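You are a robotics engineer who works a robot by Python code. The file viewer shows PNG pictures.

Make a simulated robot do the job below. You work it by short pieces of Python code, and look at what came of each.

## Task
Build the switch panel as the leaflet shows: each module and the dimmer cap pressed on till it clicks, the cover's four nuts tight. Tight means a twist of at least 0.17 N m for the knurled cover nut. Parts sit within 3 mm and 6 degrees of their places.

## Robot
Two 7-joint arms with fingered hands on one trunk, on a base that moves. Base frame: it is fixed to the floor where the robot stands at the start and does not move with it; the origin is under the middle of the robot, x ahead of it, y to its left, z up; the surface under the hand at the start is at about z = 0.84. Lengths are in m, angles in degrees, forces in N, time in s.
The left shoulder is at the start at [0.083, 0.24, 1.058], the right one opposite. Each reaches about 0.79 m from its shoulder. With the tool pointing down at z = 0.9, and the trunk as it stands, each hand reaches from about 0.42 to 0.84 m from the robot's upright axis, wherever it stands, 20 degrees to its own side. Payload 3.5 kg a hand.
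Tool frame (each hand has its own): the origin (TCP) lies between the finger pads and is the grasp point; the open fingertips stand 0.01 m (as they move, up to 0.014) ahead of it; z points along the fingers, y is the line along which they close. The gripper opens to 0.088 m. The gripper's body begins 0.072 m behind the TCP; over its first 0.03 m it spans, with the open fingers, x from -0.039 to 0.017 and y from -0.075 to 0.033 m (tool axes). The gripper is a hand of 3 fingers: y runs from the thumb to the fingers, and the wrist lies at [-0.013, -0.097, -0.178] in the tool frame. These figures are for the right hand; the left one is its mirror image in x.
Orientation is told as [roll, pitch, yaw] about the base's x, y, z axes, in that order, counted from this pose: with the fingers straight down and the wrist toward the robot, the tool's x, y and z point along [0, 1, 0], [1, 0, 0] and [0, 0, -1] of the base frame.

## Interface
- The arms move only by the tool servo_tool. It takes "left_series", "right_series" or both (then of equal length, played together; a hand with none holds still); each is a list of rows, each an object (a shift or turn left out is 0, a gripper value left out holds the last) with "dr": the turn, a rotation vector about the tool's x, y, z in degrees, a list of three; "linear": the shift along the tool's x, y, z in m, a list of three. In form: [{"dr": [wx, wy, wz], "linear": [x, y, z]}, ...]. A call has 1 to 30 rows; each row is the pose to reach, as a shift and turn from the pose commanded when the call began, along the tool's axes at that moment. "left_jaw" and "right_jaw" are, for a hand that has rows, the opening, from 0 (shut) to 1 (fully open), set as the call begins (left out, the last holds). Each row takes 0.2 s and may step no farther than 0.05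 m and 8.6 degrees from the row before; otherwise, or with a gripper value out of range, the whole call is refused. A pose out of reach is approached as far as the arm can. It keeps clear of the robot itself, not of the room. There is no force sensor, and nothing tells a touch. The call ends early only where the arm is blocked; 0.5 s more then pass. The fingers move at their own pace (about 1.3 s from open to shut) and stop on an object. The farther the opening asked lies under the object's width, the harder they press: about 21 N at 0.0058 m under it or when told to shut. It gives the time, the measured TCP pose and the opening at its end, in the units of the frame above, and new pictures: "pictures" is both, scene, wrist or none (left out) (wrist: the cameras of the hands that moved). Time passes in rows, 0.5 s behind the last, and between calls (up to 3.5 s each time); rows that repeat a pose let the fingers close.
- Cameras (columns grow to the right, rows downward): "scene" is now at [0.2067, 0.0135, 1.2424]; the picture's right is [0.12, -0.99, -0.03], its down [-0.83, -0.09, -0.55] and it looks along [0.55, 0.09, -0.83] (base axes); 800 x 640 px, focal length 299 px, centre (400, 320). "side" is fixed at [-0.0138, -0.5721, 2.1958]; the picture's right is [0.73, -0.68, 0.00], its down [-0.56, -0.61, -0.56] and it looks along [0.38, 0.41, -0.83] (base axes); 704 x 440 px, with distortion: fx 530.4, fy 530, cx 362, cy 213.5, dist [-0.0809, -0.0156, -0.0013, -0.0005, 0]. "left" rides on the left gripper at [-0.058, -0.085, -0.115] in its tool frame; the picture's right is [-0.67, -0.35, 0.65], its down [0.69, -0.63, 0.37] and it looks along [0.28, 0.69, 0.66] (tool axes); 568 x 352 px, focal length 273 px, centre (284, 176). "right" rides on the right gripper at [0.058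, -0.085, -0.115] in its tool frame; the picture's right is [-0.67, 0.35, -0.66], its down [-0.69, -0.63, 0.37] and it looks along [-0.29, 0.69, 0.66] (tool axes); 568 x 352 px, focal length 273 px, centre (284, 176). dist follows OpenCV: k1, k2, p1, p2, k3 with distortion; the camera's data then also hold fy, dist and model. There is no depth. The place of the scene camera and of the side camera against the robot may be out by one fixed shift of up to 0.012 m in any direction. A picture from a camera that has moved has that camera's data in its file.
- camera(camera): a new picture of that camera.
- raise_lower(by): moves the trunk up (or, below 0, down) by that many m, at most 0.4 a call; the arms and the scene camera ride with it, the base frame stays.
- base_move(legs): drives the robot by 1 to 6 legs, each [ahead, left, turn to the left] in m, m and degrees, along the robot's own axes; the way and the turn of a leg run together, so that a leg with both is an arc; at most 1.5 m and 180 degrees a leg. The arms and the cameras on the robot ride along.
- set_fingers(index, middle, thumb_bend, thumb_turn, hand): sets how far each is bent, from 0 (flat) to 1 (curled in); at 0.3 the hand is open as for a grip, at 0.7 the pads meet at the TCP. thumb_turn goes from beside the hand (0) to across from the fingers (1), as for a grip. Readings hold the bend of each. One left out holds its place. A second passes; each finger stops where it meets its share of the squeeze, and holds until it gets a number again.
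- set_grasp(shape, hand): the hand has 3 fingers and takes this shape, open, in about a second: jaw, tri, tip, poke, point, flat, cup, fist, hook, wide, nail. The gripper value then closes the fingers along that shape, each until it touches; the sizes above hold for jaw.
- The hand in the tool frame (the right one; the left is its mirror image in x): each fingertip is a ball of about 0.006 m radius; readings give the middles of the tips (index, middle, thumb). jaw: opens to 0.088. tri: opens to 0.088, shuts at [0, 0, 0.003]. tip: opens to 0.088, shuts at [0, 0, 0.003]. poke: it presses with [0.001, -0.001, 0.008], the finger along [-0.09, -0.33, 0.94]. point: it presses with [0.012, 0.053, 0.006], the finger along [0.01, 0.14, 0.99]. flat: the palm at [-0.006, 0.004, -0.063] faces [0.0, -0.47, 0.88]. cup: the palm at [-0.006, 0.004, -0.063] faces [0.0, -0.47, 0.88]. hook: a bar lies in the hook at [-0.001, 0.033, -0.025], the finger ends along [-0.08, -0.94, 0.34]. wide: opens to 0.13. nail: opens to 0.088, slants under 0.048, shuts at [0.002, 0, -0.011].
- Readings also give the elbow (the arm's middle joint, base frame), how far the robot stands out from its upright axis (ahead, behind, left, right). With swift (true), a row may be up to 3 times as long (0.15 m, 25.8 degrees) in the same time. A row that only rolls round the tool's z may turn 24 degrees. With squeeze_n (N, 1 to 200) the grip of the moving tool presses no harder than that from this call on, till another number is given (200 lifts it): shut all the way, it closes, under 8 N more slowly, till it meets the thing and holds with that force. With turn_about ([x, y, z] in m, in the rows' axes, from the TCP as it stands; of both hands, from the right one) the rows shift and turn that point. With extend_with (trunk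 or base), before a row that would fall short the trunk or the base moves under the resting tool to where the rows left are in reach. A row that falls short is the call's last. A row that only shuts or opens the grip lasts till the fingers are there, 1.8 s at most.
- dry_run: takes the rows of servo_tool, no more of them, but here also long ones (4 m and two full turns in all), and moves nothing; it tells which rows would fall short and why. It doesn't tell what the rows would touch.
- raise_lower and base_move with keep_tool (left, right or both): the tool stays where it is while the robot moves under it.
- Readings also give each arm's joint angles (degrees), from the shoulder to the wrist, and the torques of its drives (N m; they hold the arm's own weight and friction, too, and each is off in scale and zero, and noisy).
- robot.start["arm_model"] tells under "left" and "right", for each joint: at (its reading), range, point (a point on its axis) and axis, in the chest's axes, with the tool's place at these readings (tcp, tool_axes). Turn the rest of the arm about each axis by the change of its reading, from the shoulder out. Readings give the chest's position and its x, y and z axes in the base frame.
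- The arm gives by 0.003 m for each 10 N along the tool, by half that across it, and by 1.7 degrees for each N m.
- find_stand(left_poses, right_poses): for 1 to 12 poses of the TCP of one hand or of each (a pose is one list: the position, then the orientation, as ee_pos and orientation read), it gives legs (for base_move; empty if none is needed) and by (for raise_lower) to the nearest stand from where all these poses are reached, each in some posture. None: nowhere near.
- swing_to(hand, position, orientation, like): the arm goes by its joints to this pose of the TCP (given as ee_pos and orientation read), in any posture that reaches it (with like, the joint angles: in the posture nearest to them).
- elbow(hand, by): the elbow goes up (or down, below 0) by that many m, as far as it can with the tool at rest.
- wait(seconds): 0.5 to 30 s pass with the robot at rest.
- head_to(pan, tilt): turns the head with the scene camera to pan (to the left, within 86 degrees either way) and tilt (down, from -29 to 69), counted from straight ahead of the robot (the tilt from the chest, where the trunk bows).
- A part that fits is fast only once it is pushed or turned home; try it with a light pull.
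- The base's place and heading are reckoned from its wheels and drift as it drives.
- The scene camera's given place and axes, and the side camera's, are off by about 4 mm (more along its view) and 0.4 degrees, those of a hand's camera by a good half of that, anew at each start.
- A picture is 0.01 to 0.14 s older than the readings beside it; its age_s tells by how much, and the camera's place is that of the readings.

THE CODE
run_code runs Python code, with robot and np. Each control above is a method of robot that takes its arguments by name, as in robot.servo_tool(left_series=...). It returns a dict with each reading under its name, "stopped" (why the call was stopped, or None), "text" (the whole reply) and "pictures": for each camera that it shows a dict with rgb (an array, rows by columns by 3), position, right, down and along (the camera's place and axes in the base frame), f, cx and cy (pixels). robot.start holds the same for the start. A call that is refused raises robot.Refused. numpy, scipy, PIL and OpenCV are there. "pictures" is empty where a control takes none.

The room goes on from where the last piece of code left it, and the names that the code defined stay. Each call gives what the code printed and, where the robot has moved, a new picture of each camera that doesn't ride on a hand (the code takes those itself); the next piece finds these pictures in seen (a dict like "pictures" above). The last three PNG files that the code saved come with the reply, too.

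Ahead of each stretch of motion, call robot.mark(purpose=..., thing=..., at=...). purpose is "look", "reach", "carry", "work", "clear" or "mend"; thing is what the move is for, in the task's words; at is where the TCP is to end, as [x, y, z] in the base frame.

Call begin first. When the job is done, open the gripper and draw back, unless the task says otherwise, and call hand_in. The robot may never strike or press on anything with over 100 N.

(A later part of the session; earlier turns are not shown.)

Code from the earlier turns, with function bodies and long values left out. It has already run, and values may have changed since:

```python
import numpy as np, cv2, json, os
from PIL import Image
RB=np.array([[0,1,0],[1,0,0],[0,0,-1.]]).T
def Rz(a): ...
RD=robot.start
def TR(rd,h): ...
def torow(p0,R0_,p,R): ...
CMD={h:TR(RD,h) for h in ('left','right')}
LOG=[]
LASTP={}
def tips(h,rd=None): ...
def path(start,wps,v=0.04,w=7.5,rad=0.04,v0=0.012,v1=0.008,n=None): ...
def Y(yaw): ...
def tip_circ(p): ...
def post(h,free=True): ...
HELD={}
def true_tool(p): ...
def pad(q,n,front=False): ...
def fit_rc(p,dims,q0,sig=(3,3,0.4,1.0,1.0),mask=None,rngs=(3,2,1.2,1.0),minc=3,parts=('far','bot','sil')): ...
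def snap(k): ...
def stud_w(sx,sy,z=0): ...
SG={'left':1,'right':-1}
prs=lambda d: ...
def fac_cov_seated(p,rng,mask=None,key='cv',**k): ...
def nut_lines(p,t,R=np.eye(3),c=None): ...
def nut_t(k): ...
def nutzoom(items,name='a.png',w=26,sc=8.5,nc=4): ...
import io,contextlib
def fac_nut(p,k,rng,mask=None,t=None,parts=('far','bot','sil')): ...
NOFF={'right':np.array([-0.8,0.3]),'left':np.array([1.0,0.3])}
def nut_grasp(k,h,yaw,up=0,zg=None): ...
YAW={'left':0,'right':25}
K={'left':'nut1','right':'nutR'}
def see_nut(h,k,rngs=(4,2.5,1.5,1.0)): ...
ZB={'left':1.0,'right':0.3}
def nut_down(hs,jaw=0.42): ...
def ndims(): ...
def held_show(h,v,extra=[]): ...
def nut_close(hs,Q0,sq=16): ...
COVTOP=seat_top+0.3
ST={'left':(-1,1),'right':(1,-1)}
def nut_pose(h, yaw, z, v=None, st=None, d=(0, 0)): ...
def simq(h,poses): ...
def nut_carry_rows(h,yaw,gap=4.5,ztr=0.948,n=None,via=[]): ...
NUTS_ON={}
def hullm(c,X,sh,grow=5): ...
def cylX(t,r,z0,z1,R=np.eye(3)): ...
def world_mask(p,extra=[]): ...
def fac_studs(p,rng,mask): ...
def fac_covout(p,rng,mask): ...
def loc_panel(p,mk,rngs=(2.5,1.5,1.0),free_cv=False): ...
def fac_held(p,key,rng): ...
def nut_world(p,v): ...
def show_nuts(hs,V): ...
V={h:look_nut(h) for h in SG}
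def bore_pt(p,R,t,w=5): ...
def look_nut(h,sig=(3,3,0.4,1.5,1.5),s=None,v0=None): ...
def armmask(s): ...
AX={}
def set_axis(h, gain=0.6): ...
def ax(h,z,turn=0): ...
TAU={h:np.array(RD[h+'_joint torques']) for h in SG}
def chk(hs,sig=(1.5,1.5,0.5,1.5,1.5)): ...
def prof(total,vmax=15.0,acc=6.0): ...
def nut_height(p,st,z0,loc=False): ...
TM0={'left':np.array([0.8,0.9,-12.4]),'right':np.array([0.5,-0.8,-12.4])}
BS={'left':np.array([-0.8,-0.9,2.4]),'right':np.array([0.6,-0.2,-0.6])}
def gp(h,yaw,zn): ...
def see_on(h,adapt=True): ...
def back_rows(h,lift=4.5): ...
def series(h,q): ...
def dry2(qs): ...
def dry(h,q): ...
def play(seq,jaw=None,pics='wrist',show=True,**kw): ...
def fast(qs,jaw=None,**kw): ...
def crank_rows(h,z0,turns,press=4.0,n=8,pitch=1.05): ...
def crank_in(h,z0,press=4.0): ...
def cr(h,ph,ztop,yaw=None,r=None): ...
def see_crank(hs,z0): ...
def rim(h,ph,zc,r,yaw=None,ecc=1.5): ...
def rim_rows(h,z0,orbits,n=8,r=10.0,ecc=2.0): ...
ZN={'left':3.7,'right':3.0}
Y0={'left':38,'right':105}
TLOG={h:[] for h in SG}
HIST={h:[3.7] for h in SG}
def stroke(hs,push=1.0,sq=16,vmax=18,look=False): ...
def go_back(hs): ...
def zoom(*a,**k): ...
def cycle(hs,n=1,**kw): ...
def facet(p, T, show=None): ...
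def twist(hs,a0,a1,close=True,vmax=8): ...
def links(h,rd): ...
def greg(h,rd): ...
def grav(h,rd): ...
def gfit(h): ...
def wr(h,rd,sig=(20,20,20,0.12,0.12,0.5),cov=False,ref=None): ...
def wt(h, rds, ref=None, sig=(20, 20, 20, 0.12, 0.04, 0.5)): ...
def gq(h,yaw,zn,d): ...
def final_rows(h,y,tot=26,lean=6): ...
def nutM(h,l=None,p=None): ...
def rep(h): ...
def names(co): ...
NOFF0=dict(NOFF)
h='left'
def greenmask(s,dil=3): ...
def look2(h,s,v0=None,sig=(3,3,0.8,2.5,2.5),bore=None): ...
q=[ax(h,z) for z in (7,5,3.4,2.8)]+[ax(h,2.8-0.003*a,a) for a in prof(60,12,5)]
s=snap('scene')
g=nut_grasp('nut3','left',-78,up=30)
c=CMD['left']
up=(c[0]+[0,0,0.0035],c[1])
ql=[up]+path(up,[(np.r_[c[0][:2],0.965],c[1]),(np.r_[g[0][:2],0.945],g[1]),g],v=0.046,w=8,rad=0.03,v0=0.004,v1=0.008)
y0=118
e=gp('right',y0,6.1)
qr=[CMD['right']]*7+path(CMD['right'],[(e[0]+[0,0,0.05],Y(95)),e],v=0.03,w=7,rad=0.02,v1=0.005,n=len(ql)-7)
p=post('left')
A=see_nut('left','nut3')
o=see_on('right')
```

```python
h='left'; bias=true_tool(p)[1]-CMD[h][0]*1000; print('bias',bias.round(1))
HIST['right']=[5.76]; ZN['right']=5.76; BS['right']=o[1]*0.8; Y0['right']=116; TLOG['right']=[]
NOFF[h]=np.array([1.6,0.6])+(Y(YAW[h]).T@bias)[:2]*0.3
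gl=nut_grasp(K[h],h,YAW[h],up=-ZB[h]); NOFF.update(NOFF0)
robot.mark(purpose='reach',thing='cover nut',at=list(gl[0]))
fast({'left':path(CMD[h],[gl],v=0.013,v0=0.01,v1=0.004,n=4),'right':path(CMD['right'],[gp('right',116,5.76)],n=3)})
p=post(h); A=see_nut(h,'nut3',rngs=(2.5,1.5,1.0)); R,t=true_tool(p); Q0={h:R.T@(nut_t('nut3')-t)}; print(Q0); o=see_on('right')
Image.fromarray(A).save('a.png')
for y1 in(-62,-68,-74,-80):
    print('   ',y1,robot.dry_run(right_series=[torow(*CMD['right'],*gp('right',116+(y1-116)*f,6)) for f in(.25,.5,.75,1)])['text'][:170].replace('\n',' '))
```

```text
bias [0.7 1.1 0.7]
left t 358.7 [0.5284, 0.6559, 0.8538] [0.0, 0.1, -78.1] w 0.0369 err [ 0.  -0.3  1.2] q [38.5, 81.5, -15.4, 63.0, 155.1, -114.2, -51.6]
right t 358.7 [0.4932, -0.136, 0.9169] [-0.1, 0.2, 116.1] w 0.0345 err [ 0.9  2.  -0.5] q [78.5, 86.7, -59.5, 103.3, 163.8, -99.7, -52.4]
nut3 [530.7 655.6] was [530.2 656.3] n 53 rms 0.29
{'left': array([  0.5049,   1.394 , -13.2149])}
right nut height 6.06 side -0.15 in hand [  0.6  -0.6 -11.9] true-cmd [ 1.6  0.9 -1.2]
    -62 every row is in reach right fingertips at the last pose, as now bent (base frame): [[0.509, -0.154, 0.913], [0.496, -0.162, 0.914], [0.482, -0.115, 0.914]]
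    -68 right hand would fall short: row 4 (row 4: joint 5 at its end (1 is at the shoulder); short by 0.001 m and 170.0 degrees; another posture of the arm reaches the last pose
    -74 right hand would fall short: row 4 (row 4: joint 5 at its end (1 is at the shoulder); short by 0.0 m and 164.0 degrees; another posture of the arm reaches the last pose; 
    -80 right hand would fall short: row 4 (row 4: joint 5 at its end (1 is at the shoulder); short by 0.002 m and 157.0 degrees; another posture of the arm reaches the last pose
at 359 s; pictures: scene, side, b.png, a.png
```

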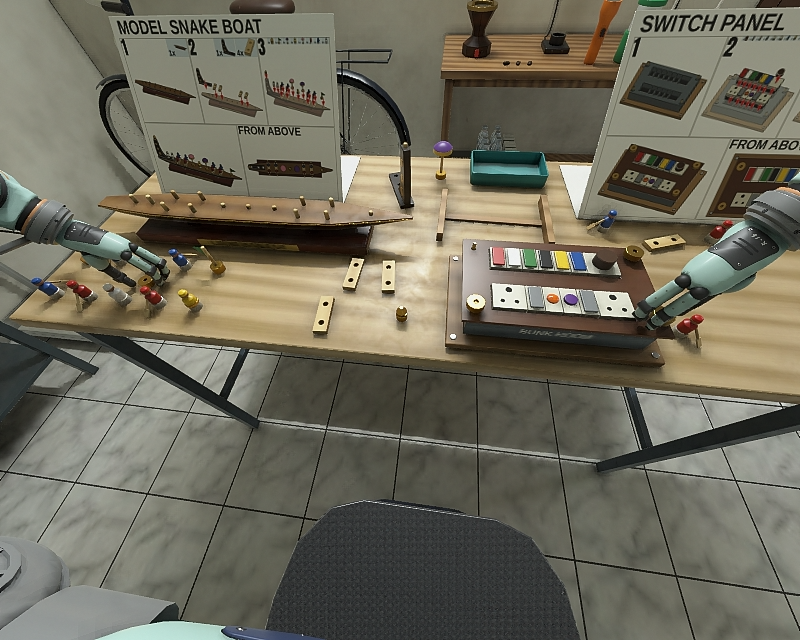

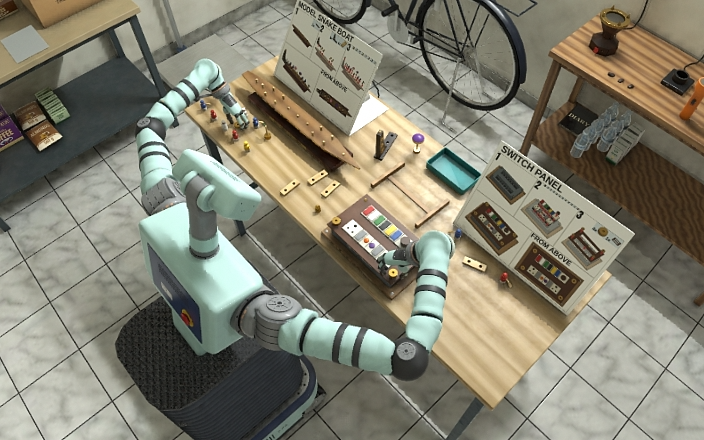

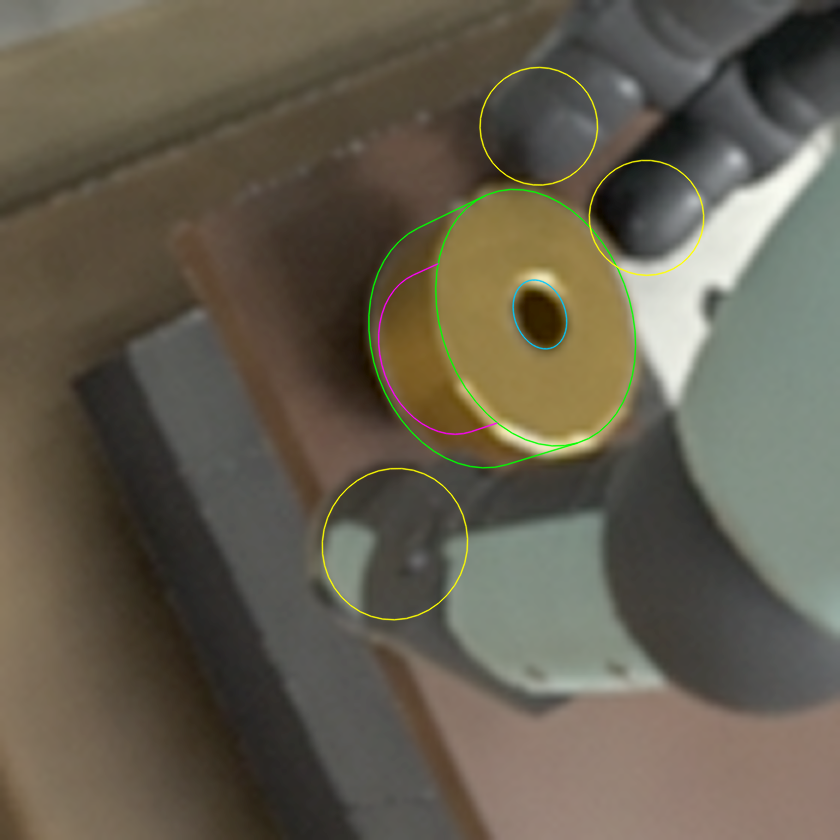

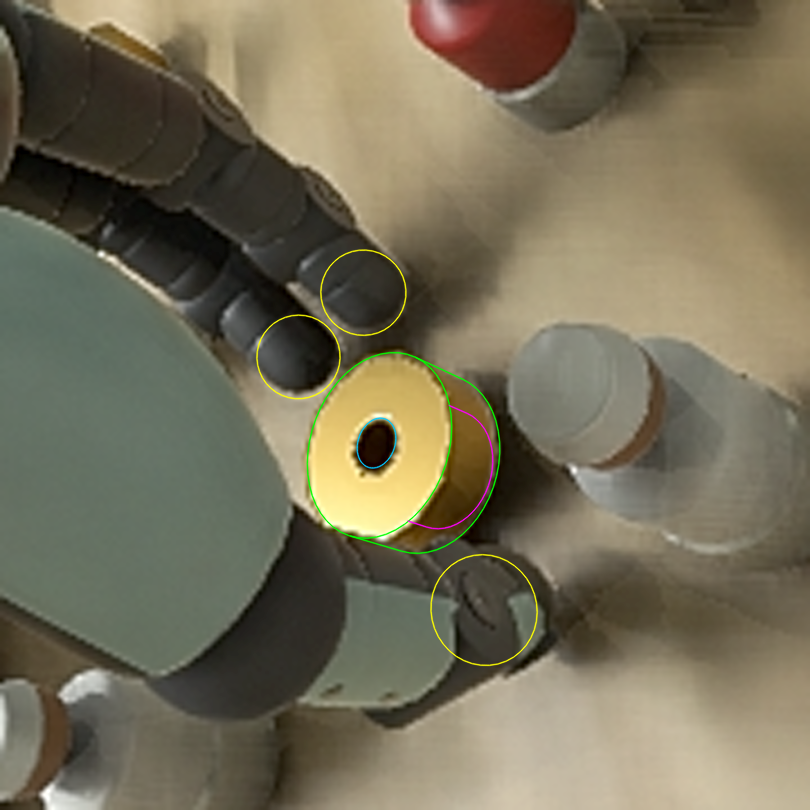

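```python
HIST['right']=[5.95]; ZN['right']=5.95
play({h:[CMD[h]] for h in SG},jaw=0.0,squeeze_n=16)
h='left'; p=post(h); print(tips(h).round(1).tolist(),tips('right').round(1).tolist())
HELD[h],F=fit_rc(p,ndims(),np.r_[Q0[h]+[-1.5,0,0],0,0],sig=(3,3,0.4,0.5,0.5),minc=8); held_show(h,HELD[h],tip_circ(p))
for sw in(185,195,205,215):
    print(sw,dry2({'right':[gp('right',116-a,6) for a in prof(sw,18,7)]})[:170].replace('\n',' '))
ST[h]=(1,1)
for yw in (75,65,55,45):
    ql=nut_carry_rows(h,yw,ztr=0.955); t=dry2({h:ql}); print(yw,len(ql),t[:160].replace('\n',' '))
```

```text
left t 360.4 [0.5285, 0.6557, 0.8539] [0.0, 0.1, -78.1] w 0.017 err [ 0.1 -0.5  1.3] q [38.7, 81.5, -15.5, 62.9, 155.1, -114.3, -51.4]
right t 360.4 [0.4917, -0.1373, 0.9169] [0.0, 0.2, 116.1] w 0.0161 err [-0.6  0.7 -0.5] q [78.4, 86.7, -59.5, 103.3, 163.8, -99.7, -52.4]
[[-5.4, 13.5, 3.0], [9.9, 15.2, 2.5], [0.5, -14.2, 2.5]] [[4.6, 13.1, 3.9], [-9.3, 13.8, 2.3], [-0.3, -15.4, 2.7]]
held [  1.41   3.78 -13.19  -0.07   0.02] n 49 rms 0.42
185 every row is in reach right fingertips at the last pose, as now bent (base frame): [[0.502, -0.147, 0.913], [0.49, -0.152, 0.914], [0.488, -0.122, 0.915]]
195 right hand would fall short: row 13 (row 13: joint 3, 7 at its end (1 is at the shoulder); short by 0.001 m and 6.0 degrees; another posture of the arm reaches the last p
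205 right hand would fall short: row 13, 14 (row 13: joint 3, 7 at its end (1 is at the shoulder); short by 0.002 m and 8.0 degrees; another posture of the arm reaches the la
215 right hand would fall short: row 12, 13, 14 (row 12: joint 3, 7 at its end (1 is at the shoulder); short by 0.001 m and 5.0 degrees; another posture of the arm reaches th
75 26 left hand would fall short: row 23, 24, 25, 26 (row 23: the arm would meet the robot's body; short by 0.004 m and 2.0 degrees; another posture of the arm reache
65 24 every row is in reach left fingertips at the last pose, as now bent (base frame): [[0.623, 0.103, 0.927], [0.61, 0.111, 0.927], [0.607, 0.079, 0.928]]
55 23 every row is in reach left fingertips at the last pose, as now bent (base frame): [[0.624, 0.1, 0.927], [0.613, 0.11, 0.927], [0.604, 0.08, 0.928]]
45 22 every row is in reach left fingertips at the last pose, as now bent (base frame): [[0.625, 0.098, 0.927], [0.616, 0.11, 0.927], [0.602, 0.081, 0.928]]
at 360 s; pictures: scene, side, b.png
```

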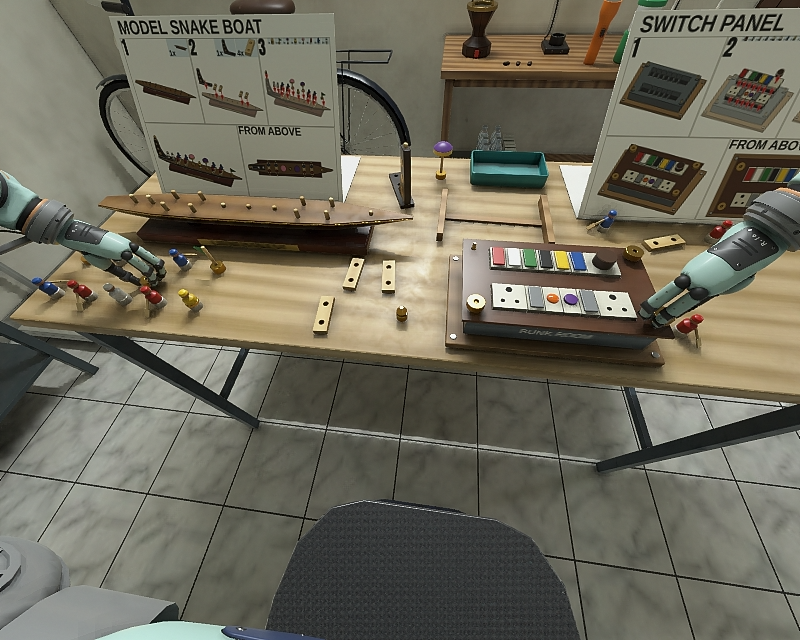

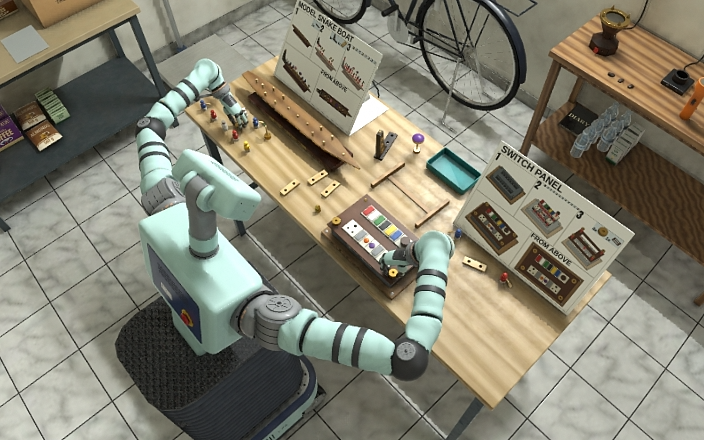

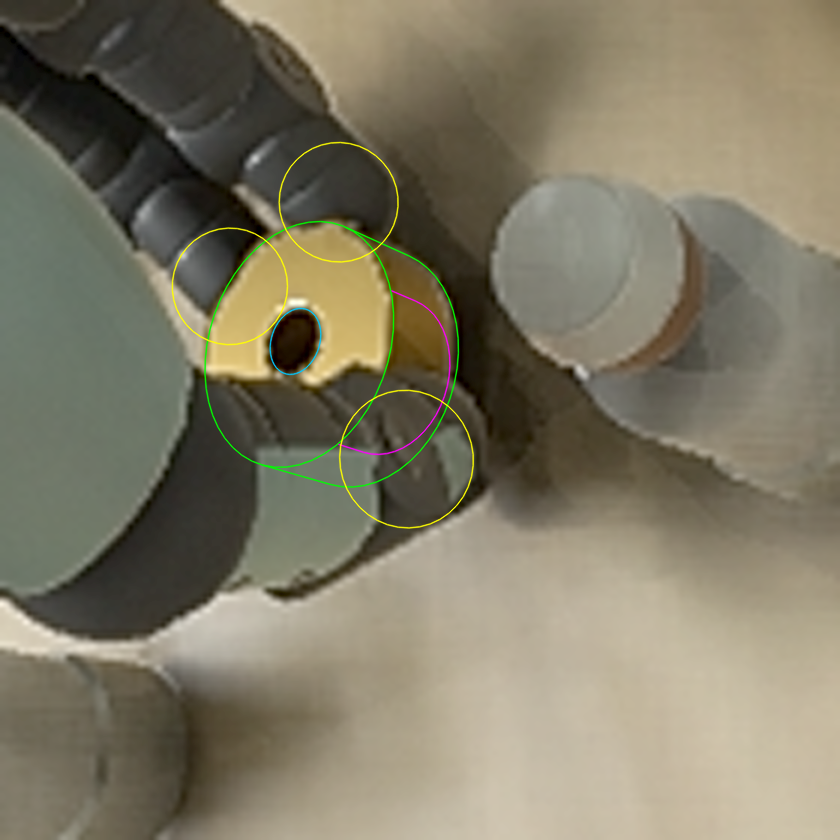

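```python
h='left'; YAW[h]=62; ql=nut_carry_rows(h,62,ztr=0.955)
robot.mark(purpose='carry',thing='cover nut',at=list(ql[-1][0]))
fast({h:ql}); post(h); s=snap('scene'); NUTS_ON[(-1,-1)]=COVTOP+5; V[h]=look_nut(h); print(tips(h).round(1).tolist())
with contextlib.redirect_stdout(io.StringIO()): show_nuts([h],V)
V2=look2(h,s)
```

```text
left t 366.3 [0.6121, 0.0923, 0.9307] [-0.2, -0.1, 62.0] w 0.0147 err [-0.9 -0.2  2.5] q [128.3, 11.7, -103.5, 61.2, 138.4, -120.5, 172.3]
left held [  0.96   5.39 -13.18  -0.11   0.02] foot-stud [-2.66 -0.43 18.16] tilt [-0.3  0.2] n [ 0.23  0.47 -0.22  0.    0.04 -0.02] true-cmd [-1.1 -0.8  1.3] [138, 55, 15, 12, 0] []
[[-4.9, 11.6, 2.6], [9.9, 15.2, 2.5], [0.1, -12.7, 3.3]]
numpy/_core/_methods.py:222: RuntimeWarning: Degrees of freedom <= 0 for slice
  ret = _var(a, axis=axis, dtype=dtype, out=out, ddof=ddof,
numpy/_core/_methods.py:180: RuntimeWarning: invalid value encountered in divide
  arrmean = um.true_divide(arrmean, div, out=arrmean,
numpy/_core/_methods.py:214: RuntimeWarning: invalid value encountered in scalar divide
  ret = ret.dtype.type(ret / rcount)
left held [  0.72   5.49 -13.57  -0.55   0.02] foot-stud [-2.91 -0.5  17.62] tilt [-0.6  0.4] n [ 0.26  0.52 -0.05 -0.01  0.04 -0.03] [ 0.04  0.05 -0.05 -0.02  0.01  0.01] true-cmd [-1.1 -0.7  1.2] [(11, np.float64(0.27)), (0, np.float64(nan)), (35, np.float64(0.28))]
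at 366 s; pictures: scene, side, b.png, a.png
```

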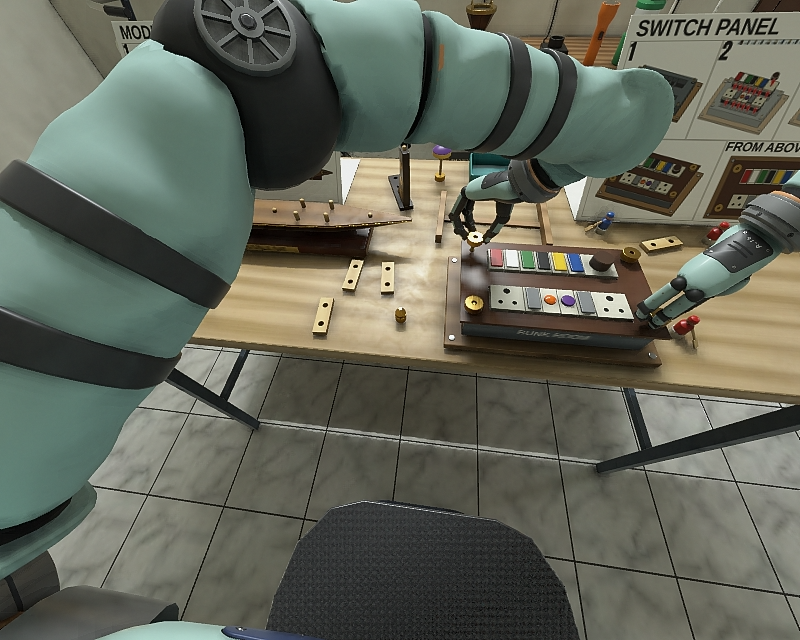

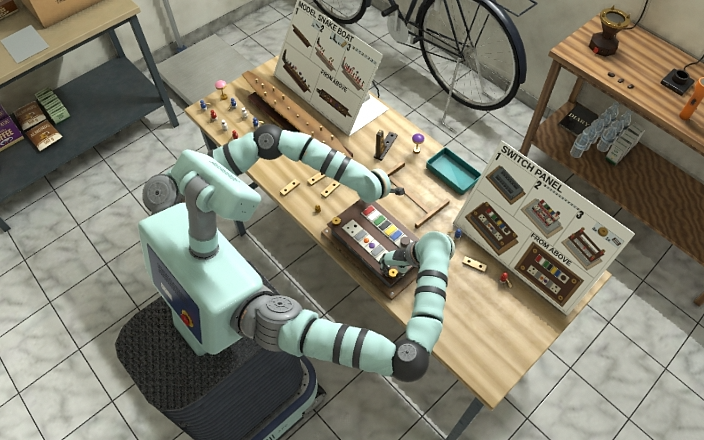

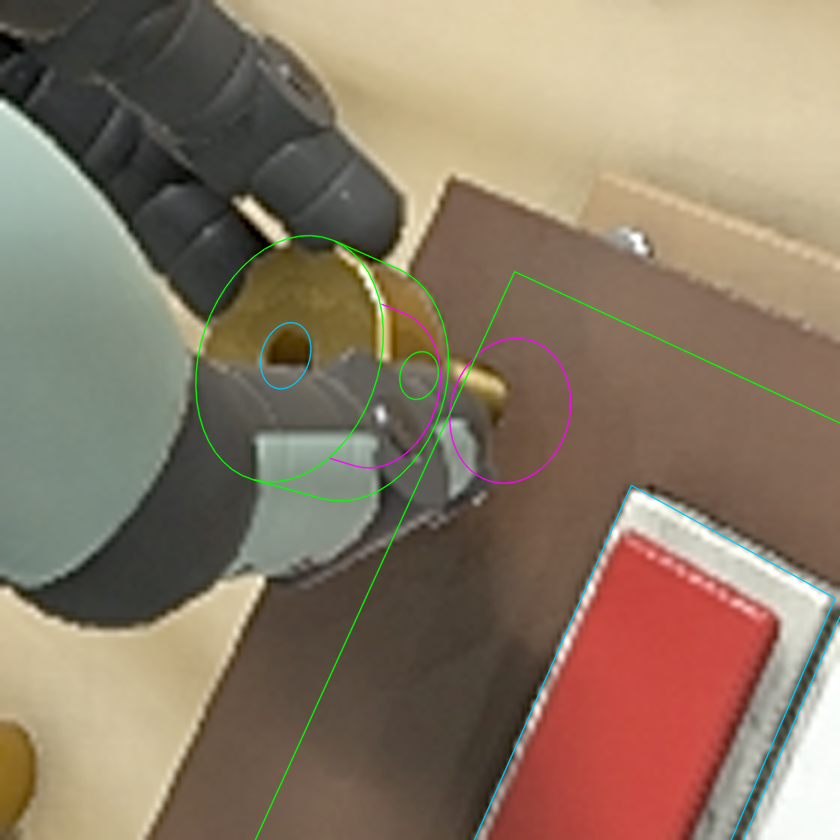

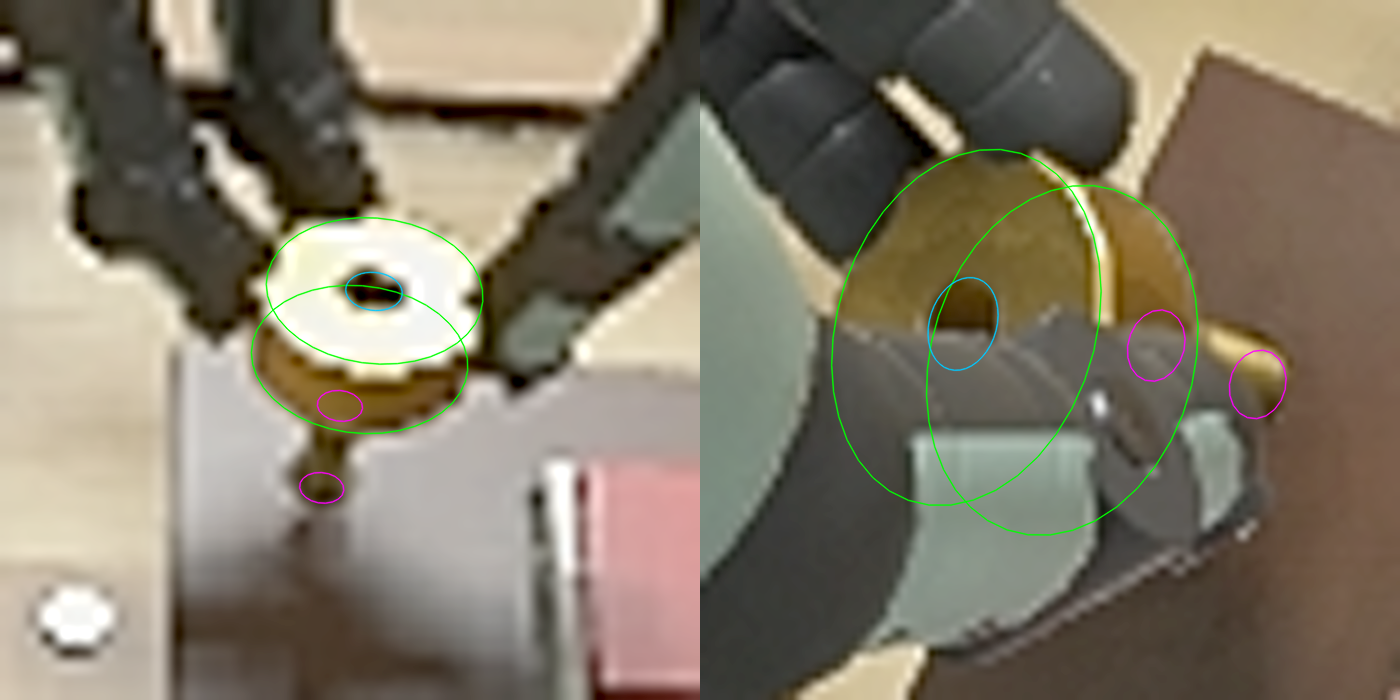

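```python
V[h]=V2; HELD[h]=V[h][0].copy(); set_axis(h); TAU[h]=np.array(RD[h+'_joint torques'])
q=[ax(h,z) for z in (17,15.5,13.8,12,10.3,9)]
robot.mark(purpose='carry',thing='cover nut',at=list(q[-1][0]))
fast({h:q}); post(h,False); s=snap('scene'); print(wt(h,LOG[-1])[0].round(2),tips(h).round(1).tolist()); V2=look2(h,s,sig=(1.5,1.5,0.8,2,2))
for sw in(190,200,210,220):
    print(sw,dry2({'left':[ax(h,4,a) for a in prof(sw,18,7)],'right':[gp('right',116-a*180/sw,6) for a in prof(sw,18,7)]})[:170].replace('\n',' '))
```

```text
left t 367.8 [0.6157, 0.0919, 0.922] [0.3, 0.2, 62.0] w 0.0148 err [-0.3 -1.   2.5] q [127.2, 11.0, -103.6, 59.9, 137.7, -120.1, 171.4]
[-0.21 -0.69  0.69 -0.05 -0.   -0.02] [[-4.9, 11.6, 2.6], [9.9, 15.2, 2.5], [0.1, -12.7, 3.3]]
left held [  1.38   5.72 -14.04  -0.46   0.2 ] foot-stud [-1.04 -0.25 10.16] tilt [0.  0.5] n [ 0.53  0.23 -0.4  -0.01  0.07  0.02] [ 0.03  0.03 -0.03 -0.01  0.01  0.01] true-cmd [-2.2 -1.6  2.8] [(11, np.float64(0.12)), (0, np.float64(nan)), (29, np.float64(0.26))]
190 every row is in reach left fingertips at the last pose, as now bent (base frame): [[0.596, 0.094, 0.913], [0.605, 0.081, 0.913], [0.615, 0.11, 0.913]] right fingertips at
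200 every row is in reach left fingertips at the last pose, as now bent (base frame): [[0.596, 0.097, 0.913], [0.602, 0.082, 0.913], [0.617, 0.109, 0.913]] right fingertips a
210 every row is in reach left fingertips at the last pose, as now bent (base frame): [[0.597, 0.099, 0.913], [0.6, 0.084, 0.913], [0.62, 0.108, 0.913]] right fingertips at t
220 left hand would fall short: row 14 (row 14: the arm is stretched; short by 0.003 m and 7.0 degrees; the last pose is in reach with the trunk moved by -0.05 m; with extend
at 368 s; pictures: scene, side, a.png
```

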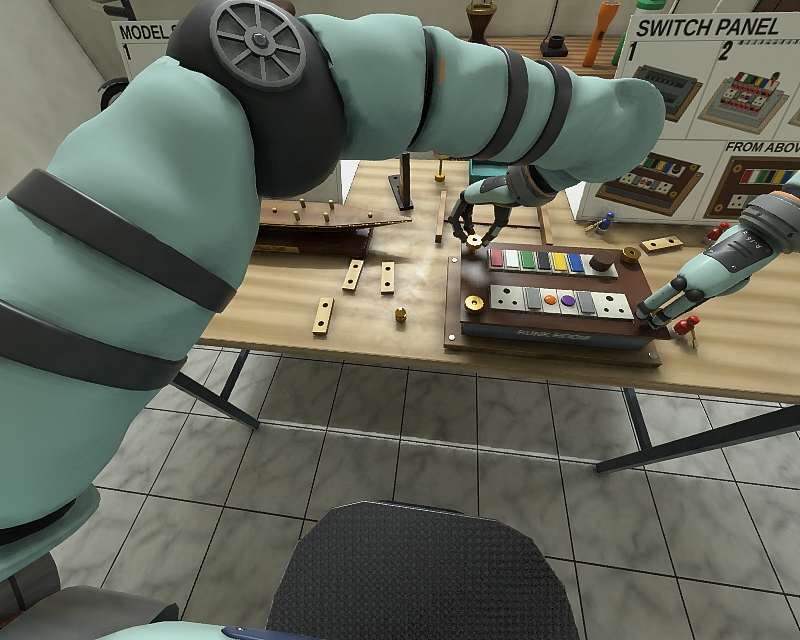

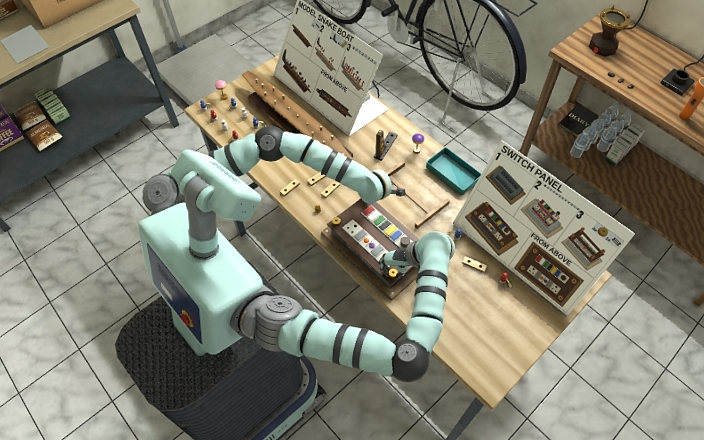

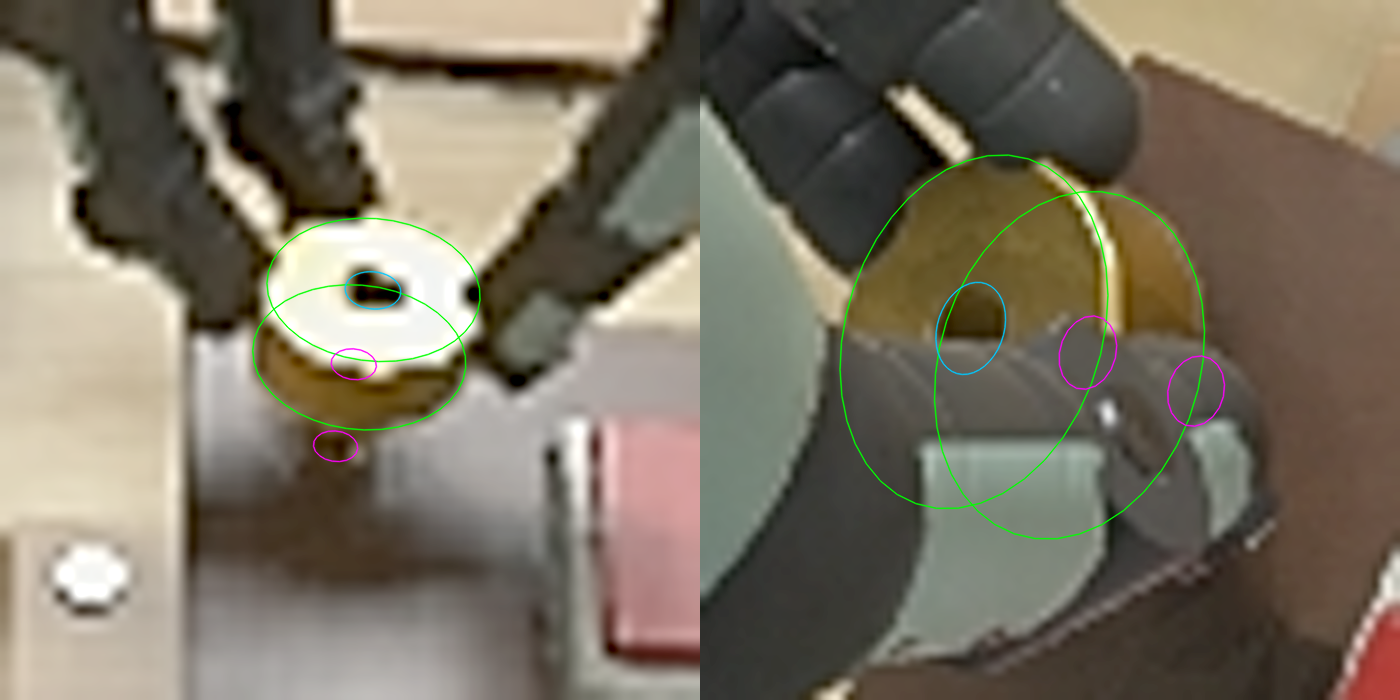

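```python
f_,R2_,tm_=AX[h]; AX[h]=(f_+[0.7,0.2,0],R2_,tm_)
q=[ax(h,z) for z in (7.3,5.3,3.4,2.2)]
fast({h:q}); post(h,False); s=snap('scene'); print(wt(h,LOG[-1])[0].round(2),tips(h).round(1).tolist()); V2=look2(h,s,sig=(1.5,1.5,0.8,2,2))
```

```text
left t 369.0 [0.6158, 0.0928, 0.9167] [0.3, 0.1, 62.0] w 0.0168 err [-0.9 -0.3  4. ] q [126.6, 10.8, -103.8, 59.7, 137.0, -119.6, 171.2]
[-0.07 -0.01  3.35  0.03  0.01  0.04] [[-4.9, 11.6, 2.6], [8.9, 16.0, 1.9], [0.4, -13.0, 2.1]]
left held [  1.54   5.59 -12.76   0.04   0.17] foot-stud [-0.25  0.62  5.92] tilt [0.3 0.2] n [0.31 0.69 0.17 0.02 0.09 0.01] [ 0.02  0.05 -0.02 -0.02  0.01 -0.  ] true-cmd [-2.4 -1.   4.1] [(14, np.float64(0.2)), (0, np.float64(nan)), (28, np.float64(0.21))]
at 369 s; pictures: scene, side, a.png
```

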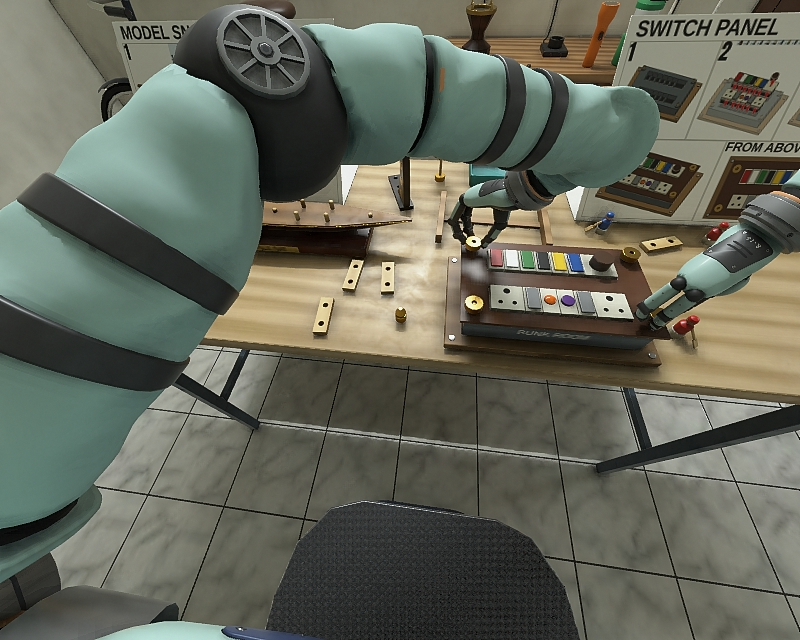

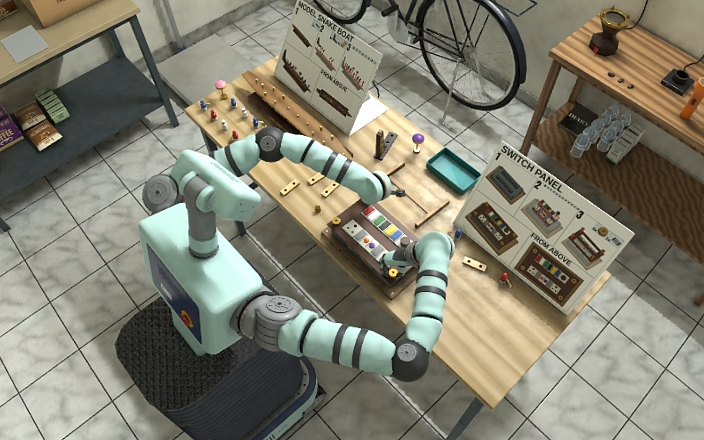

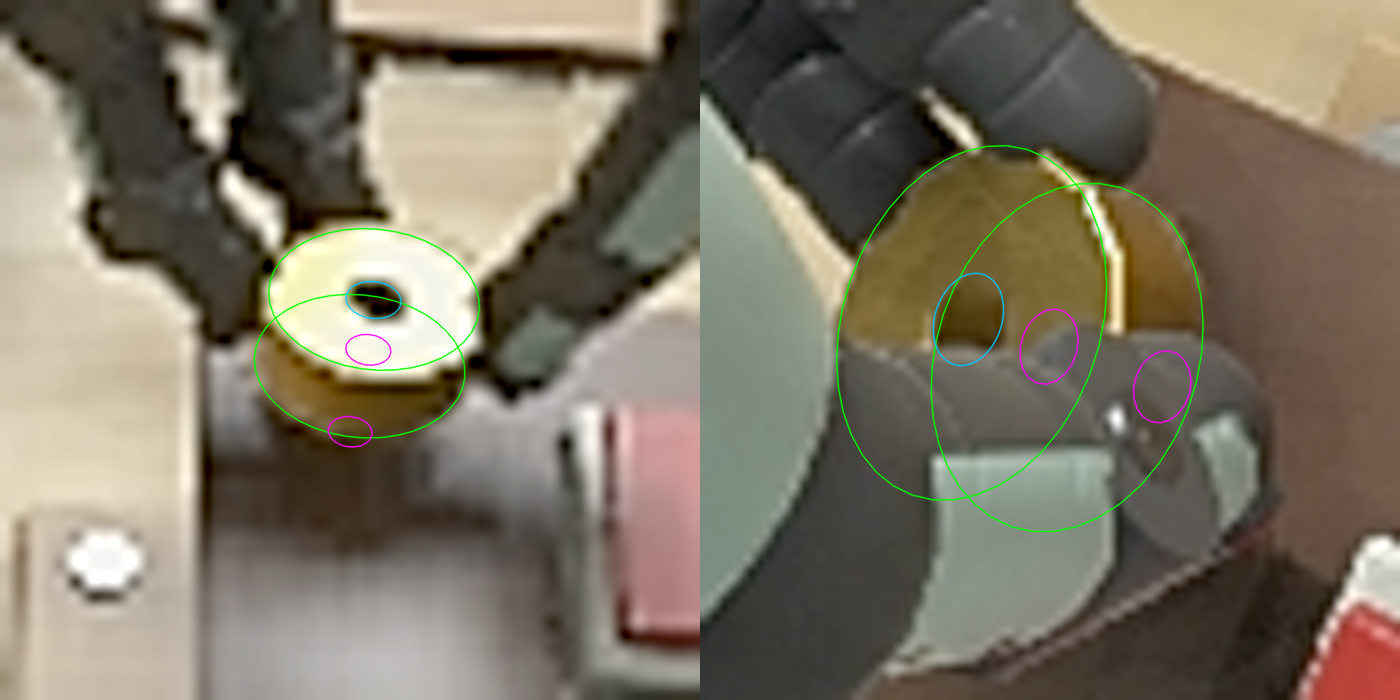

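```python
hs=['left','right']; Y0['left']=62; SW={'left':205,'right':180}; HIST['left']=[6.3]; TLOG={h:[] for h in hs}; EC={h:np.zeros(3) for h in hs}
NUTS_ON.pop((-1,-1),None)
th=prof(205,17,7)
qs={'left':[ax('left',2.4-0.55*a/180,a) for a in th],'right':[gp('right',116-a*180/205,5.95-0.55*a/205-2.0*min(1,(i+1)/2)) for i,a in enumerate(th)]}
robot.mark(purpose='work',thing='cover nut',at=list(qs['left'][-1][0]))
fast(qs,show=False)
def endrep(hs):
    out={}
    for h in hs:
        p=post(h,False); w=wt(h,LOG[-1])[0]; p_,R_=TR(RD,h); out[h]=w
        print('  ',h,'t',RD['t'],'F',w[:3].round(1),'Mz %.2f'%nutM(h),'tips',tips(h).round(0).tolist(),'err',((p_-CMD[h][0])*1000).round(1),'Fbase',(R_@w[:3]).round(1))
    return out
endrep(hs)
Image.fromarray(np.hstack([zoom(LASTP[h],x0,150,x0+180,330,4,'b.png',gamma=0.7) for h,x0 in (('left',210),('right',180))])).save('b.png')
```

```text
left t 372.8 F [12.3 -5.4  3.8] Mz 0.02 tips [[-6.0, 12.0, 2.0], [10.0, 17.0, 2.0], [-1.0, -12.0, 2.0]] err [-0.8  0.7  2.3] Fbase [11.7 -6.7 -3.8]
   right t 372.8 F [-7.8 -1.8  0.8] Mz 0.05 tips [[6.0, 14.0, 4.0], [-10.0, 14.0, 3.0], [2.0, -14.0, 2.0]] err [0.9 1.3 0.7] Fbase [-7.8 -1.8 -0.8]
at 373 s; pictures: scene, side, b.png
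```

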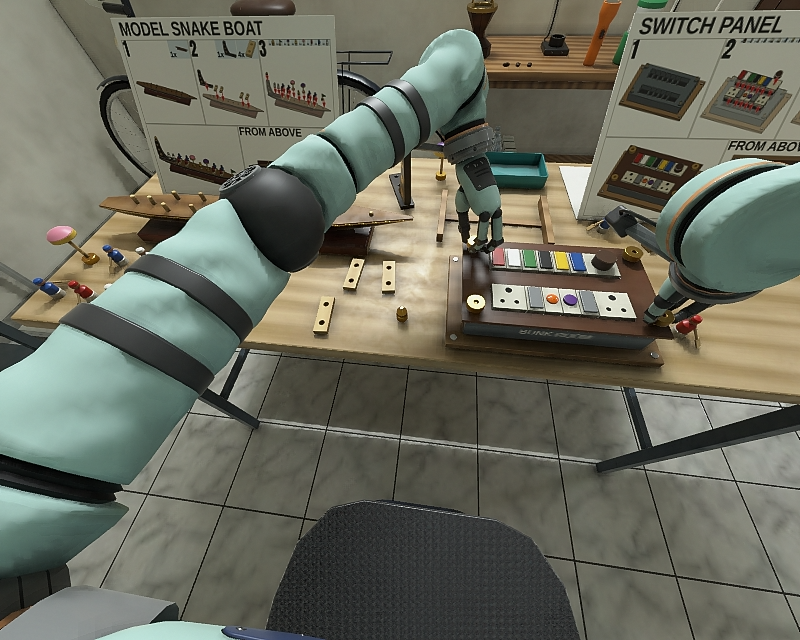

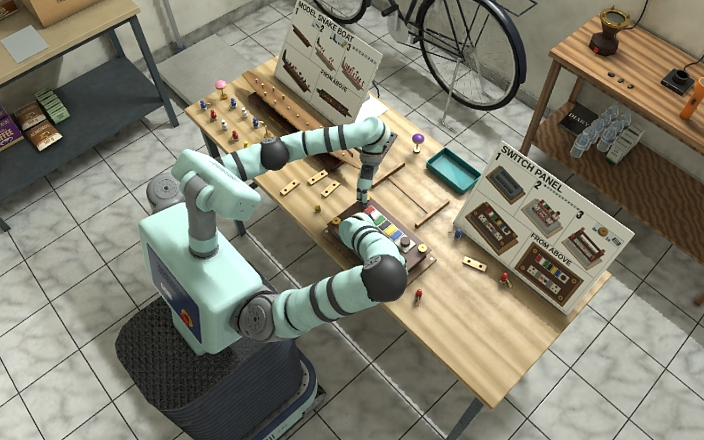

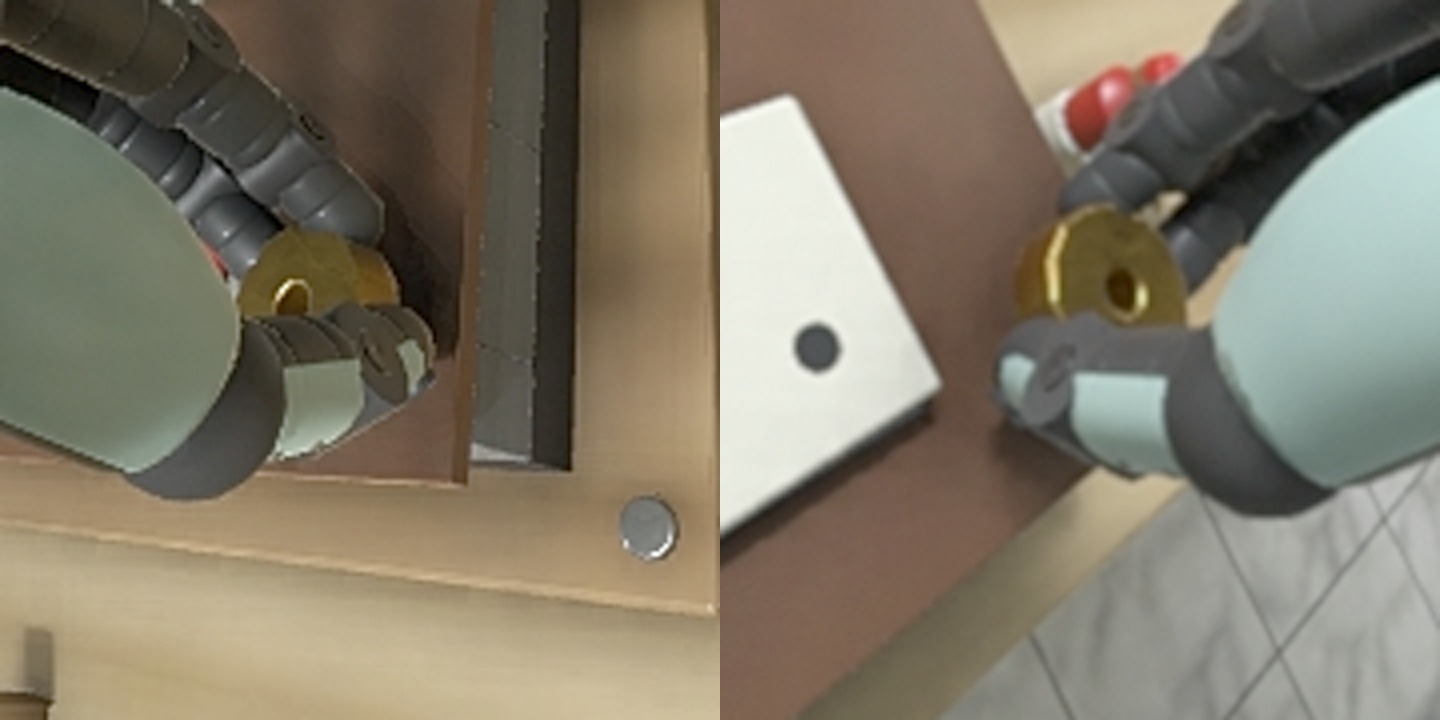

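```python
def gp(h,yaw,zn):
    R=Rz(yaw); f=np.clip((Y0[h]-yaw)/SW[h],0,1); return (np.r_[stud_w(*ST[h])[:2],COVTOP+zn]-R@TM0[h]-BS[h]+EC[h]*f)/1000,R@RB
BS['left']=np.array([-2.0,-1.1,2.3]); TM0['left']=np.array([0.8,1.6,-12.4]); TM0['right']=np.array([0.5,-1.2,-12.4])
EC['left']=np.array([-2.8,1.6,0]); EC['right']=np.array([1.9,0.4,0]); Y0['left']=60; SW['left']=203
ZN['left']=5.7; ZN['right']=5.4
o=go_back(hs); print(HIST,BS)
```

```text
left nut height 5.46 side 0.02 in hand [ -0.4   2.1 -12. ] true-cmd [-1.  -0.4  1.6]
right nut height 5.54 side 0.15 in hand [  1.   -1.9 -11.8] true-cmd [ 1.   0.1 -1.6]
{'left': [6.3, np.float64(5.46)], 'right': [5.95, np.float64(5.54)]} {'left': array([-1.6886, -0.88  ,  2.0989]), 'right': array([ 1.2486,  0.6083, -1.2278])}
at 377 s; pictures: scene, side, b.png
```

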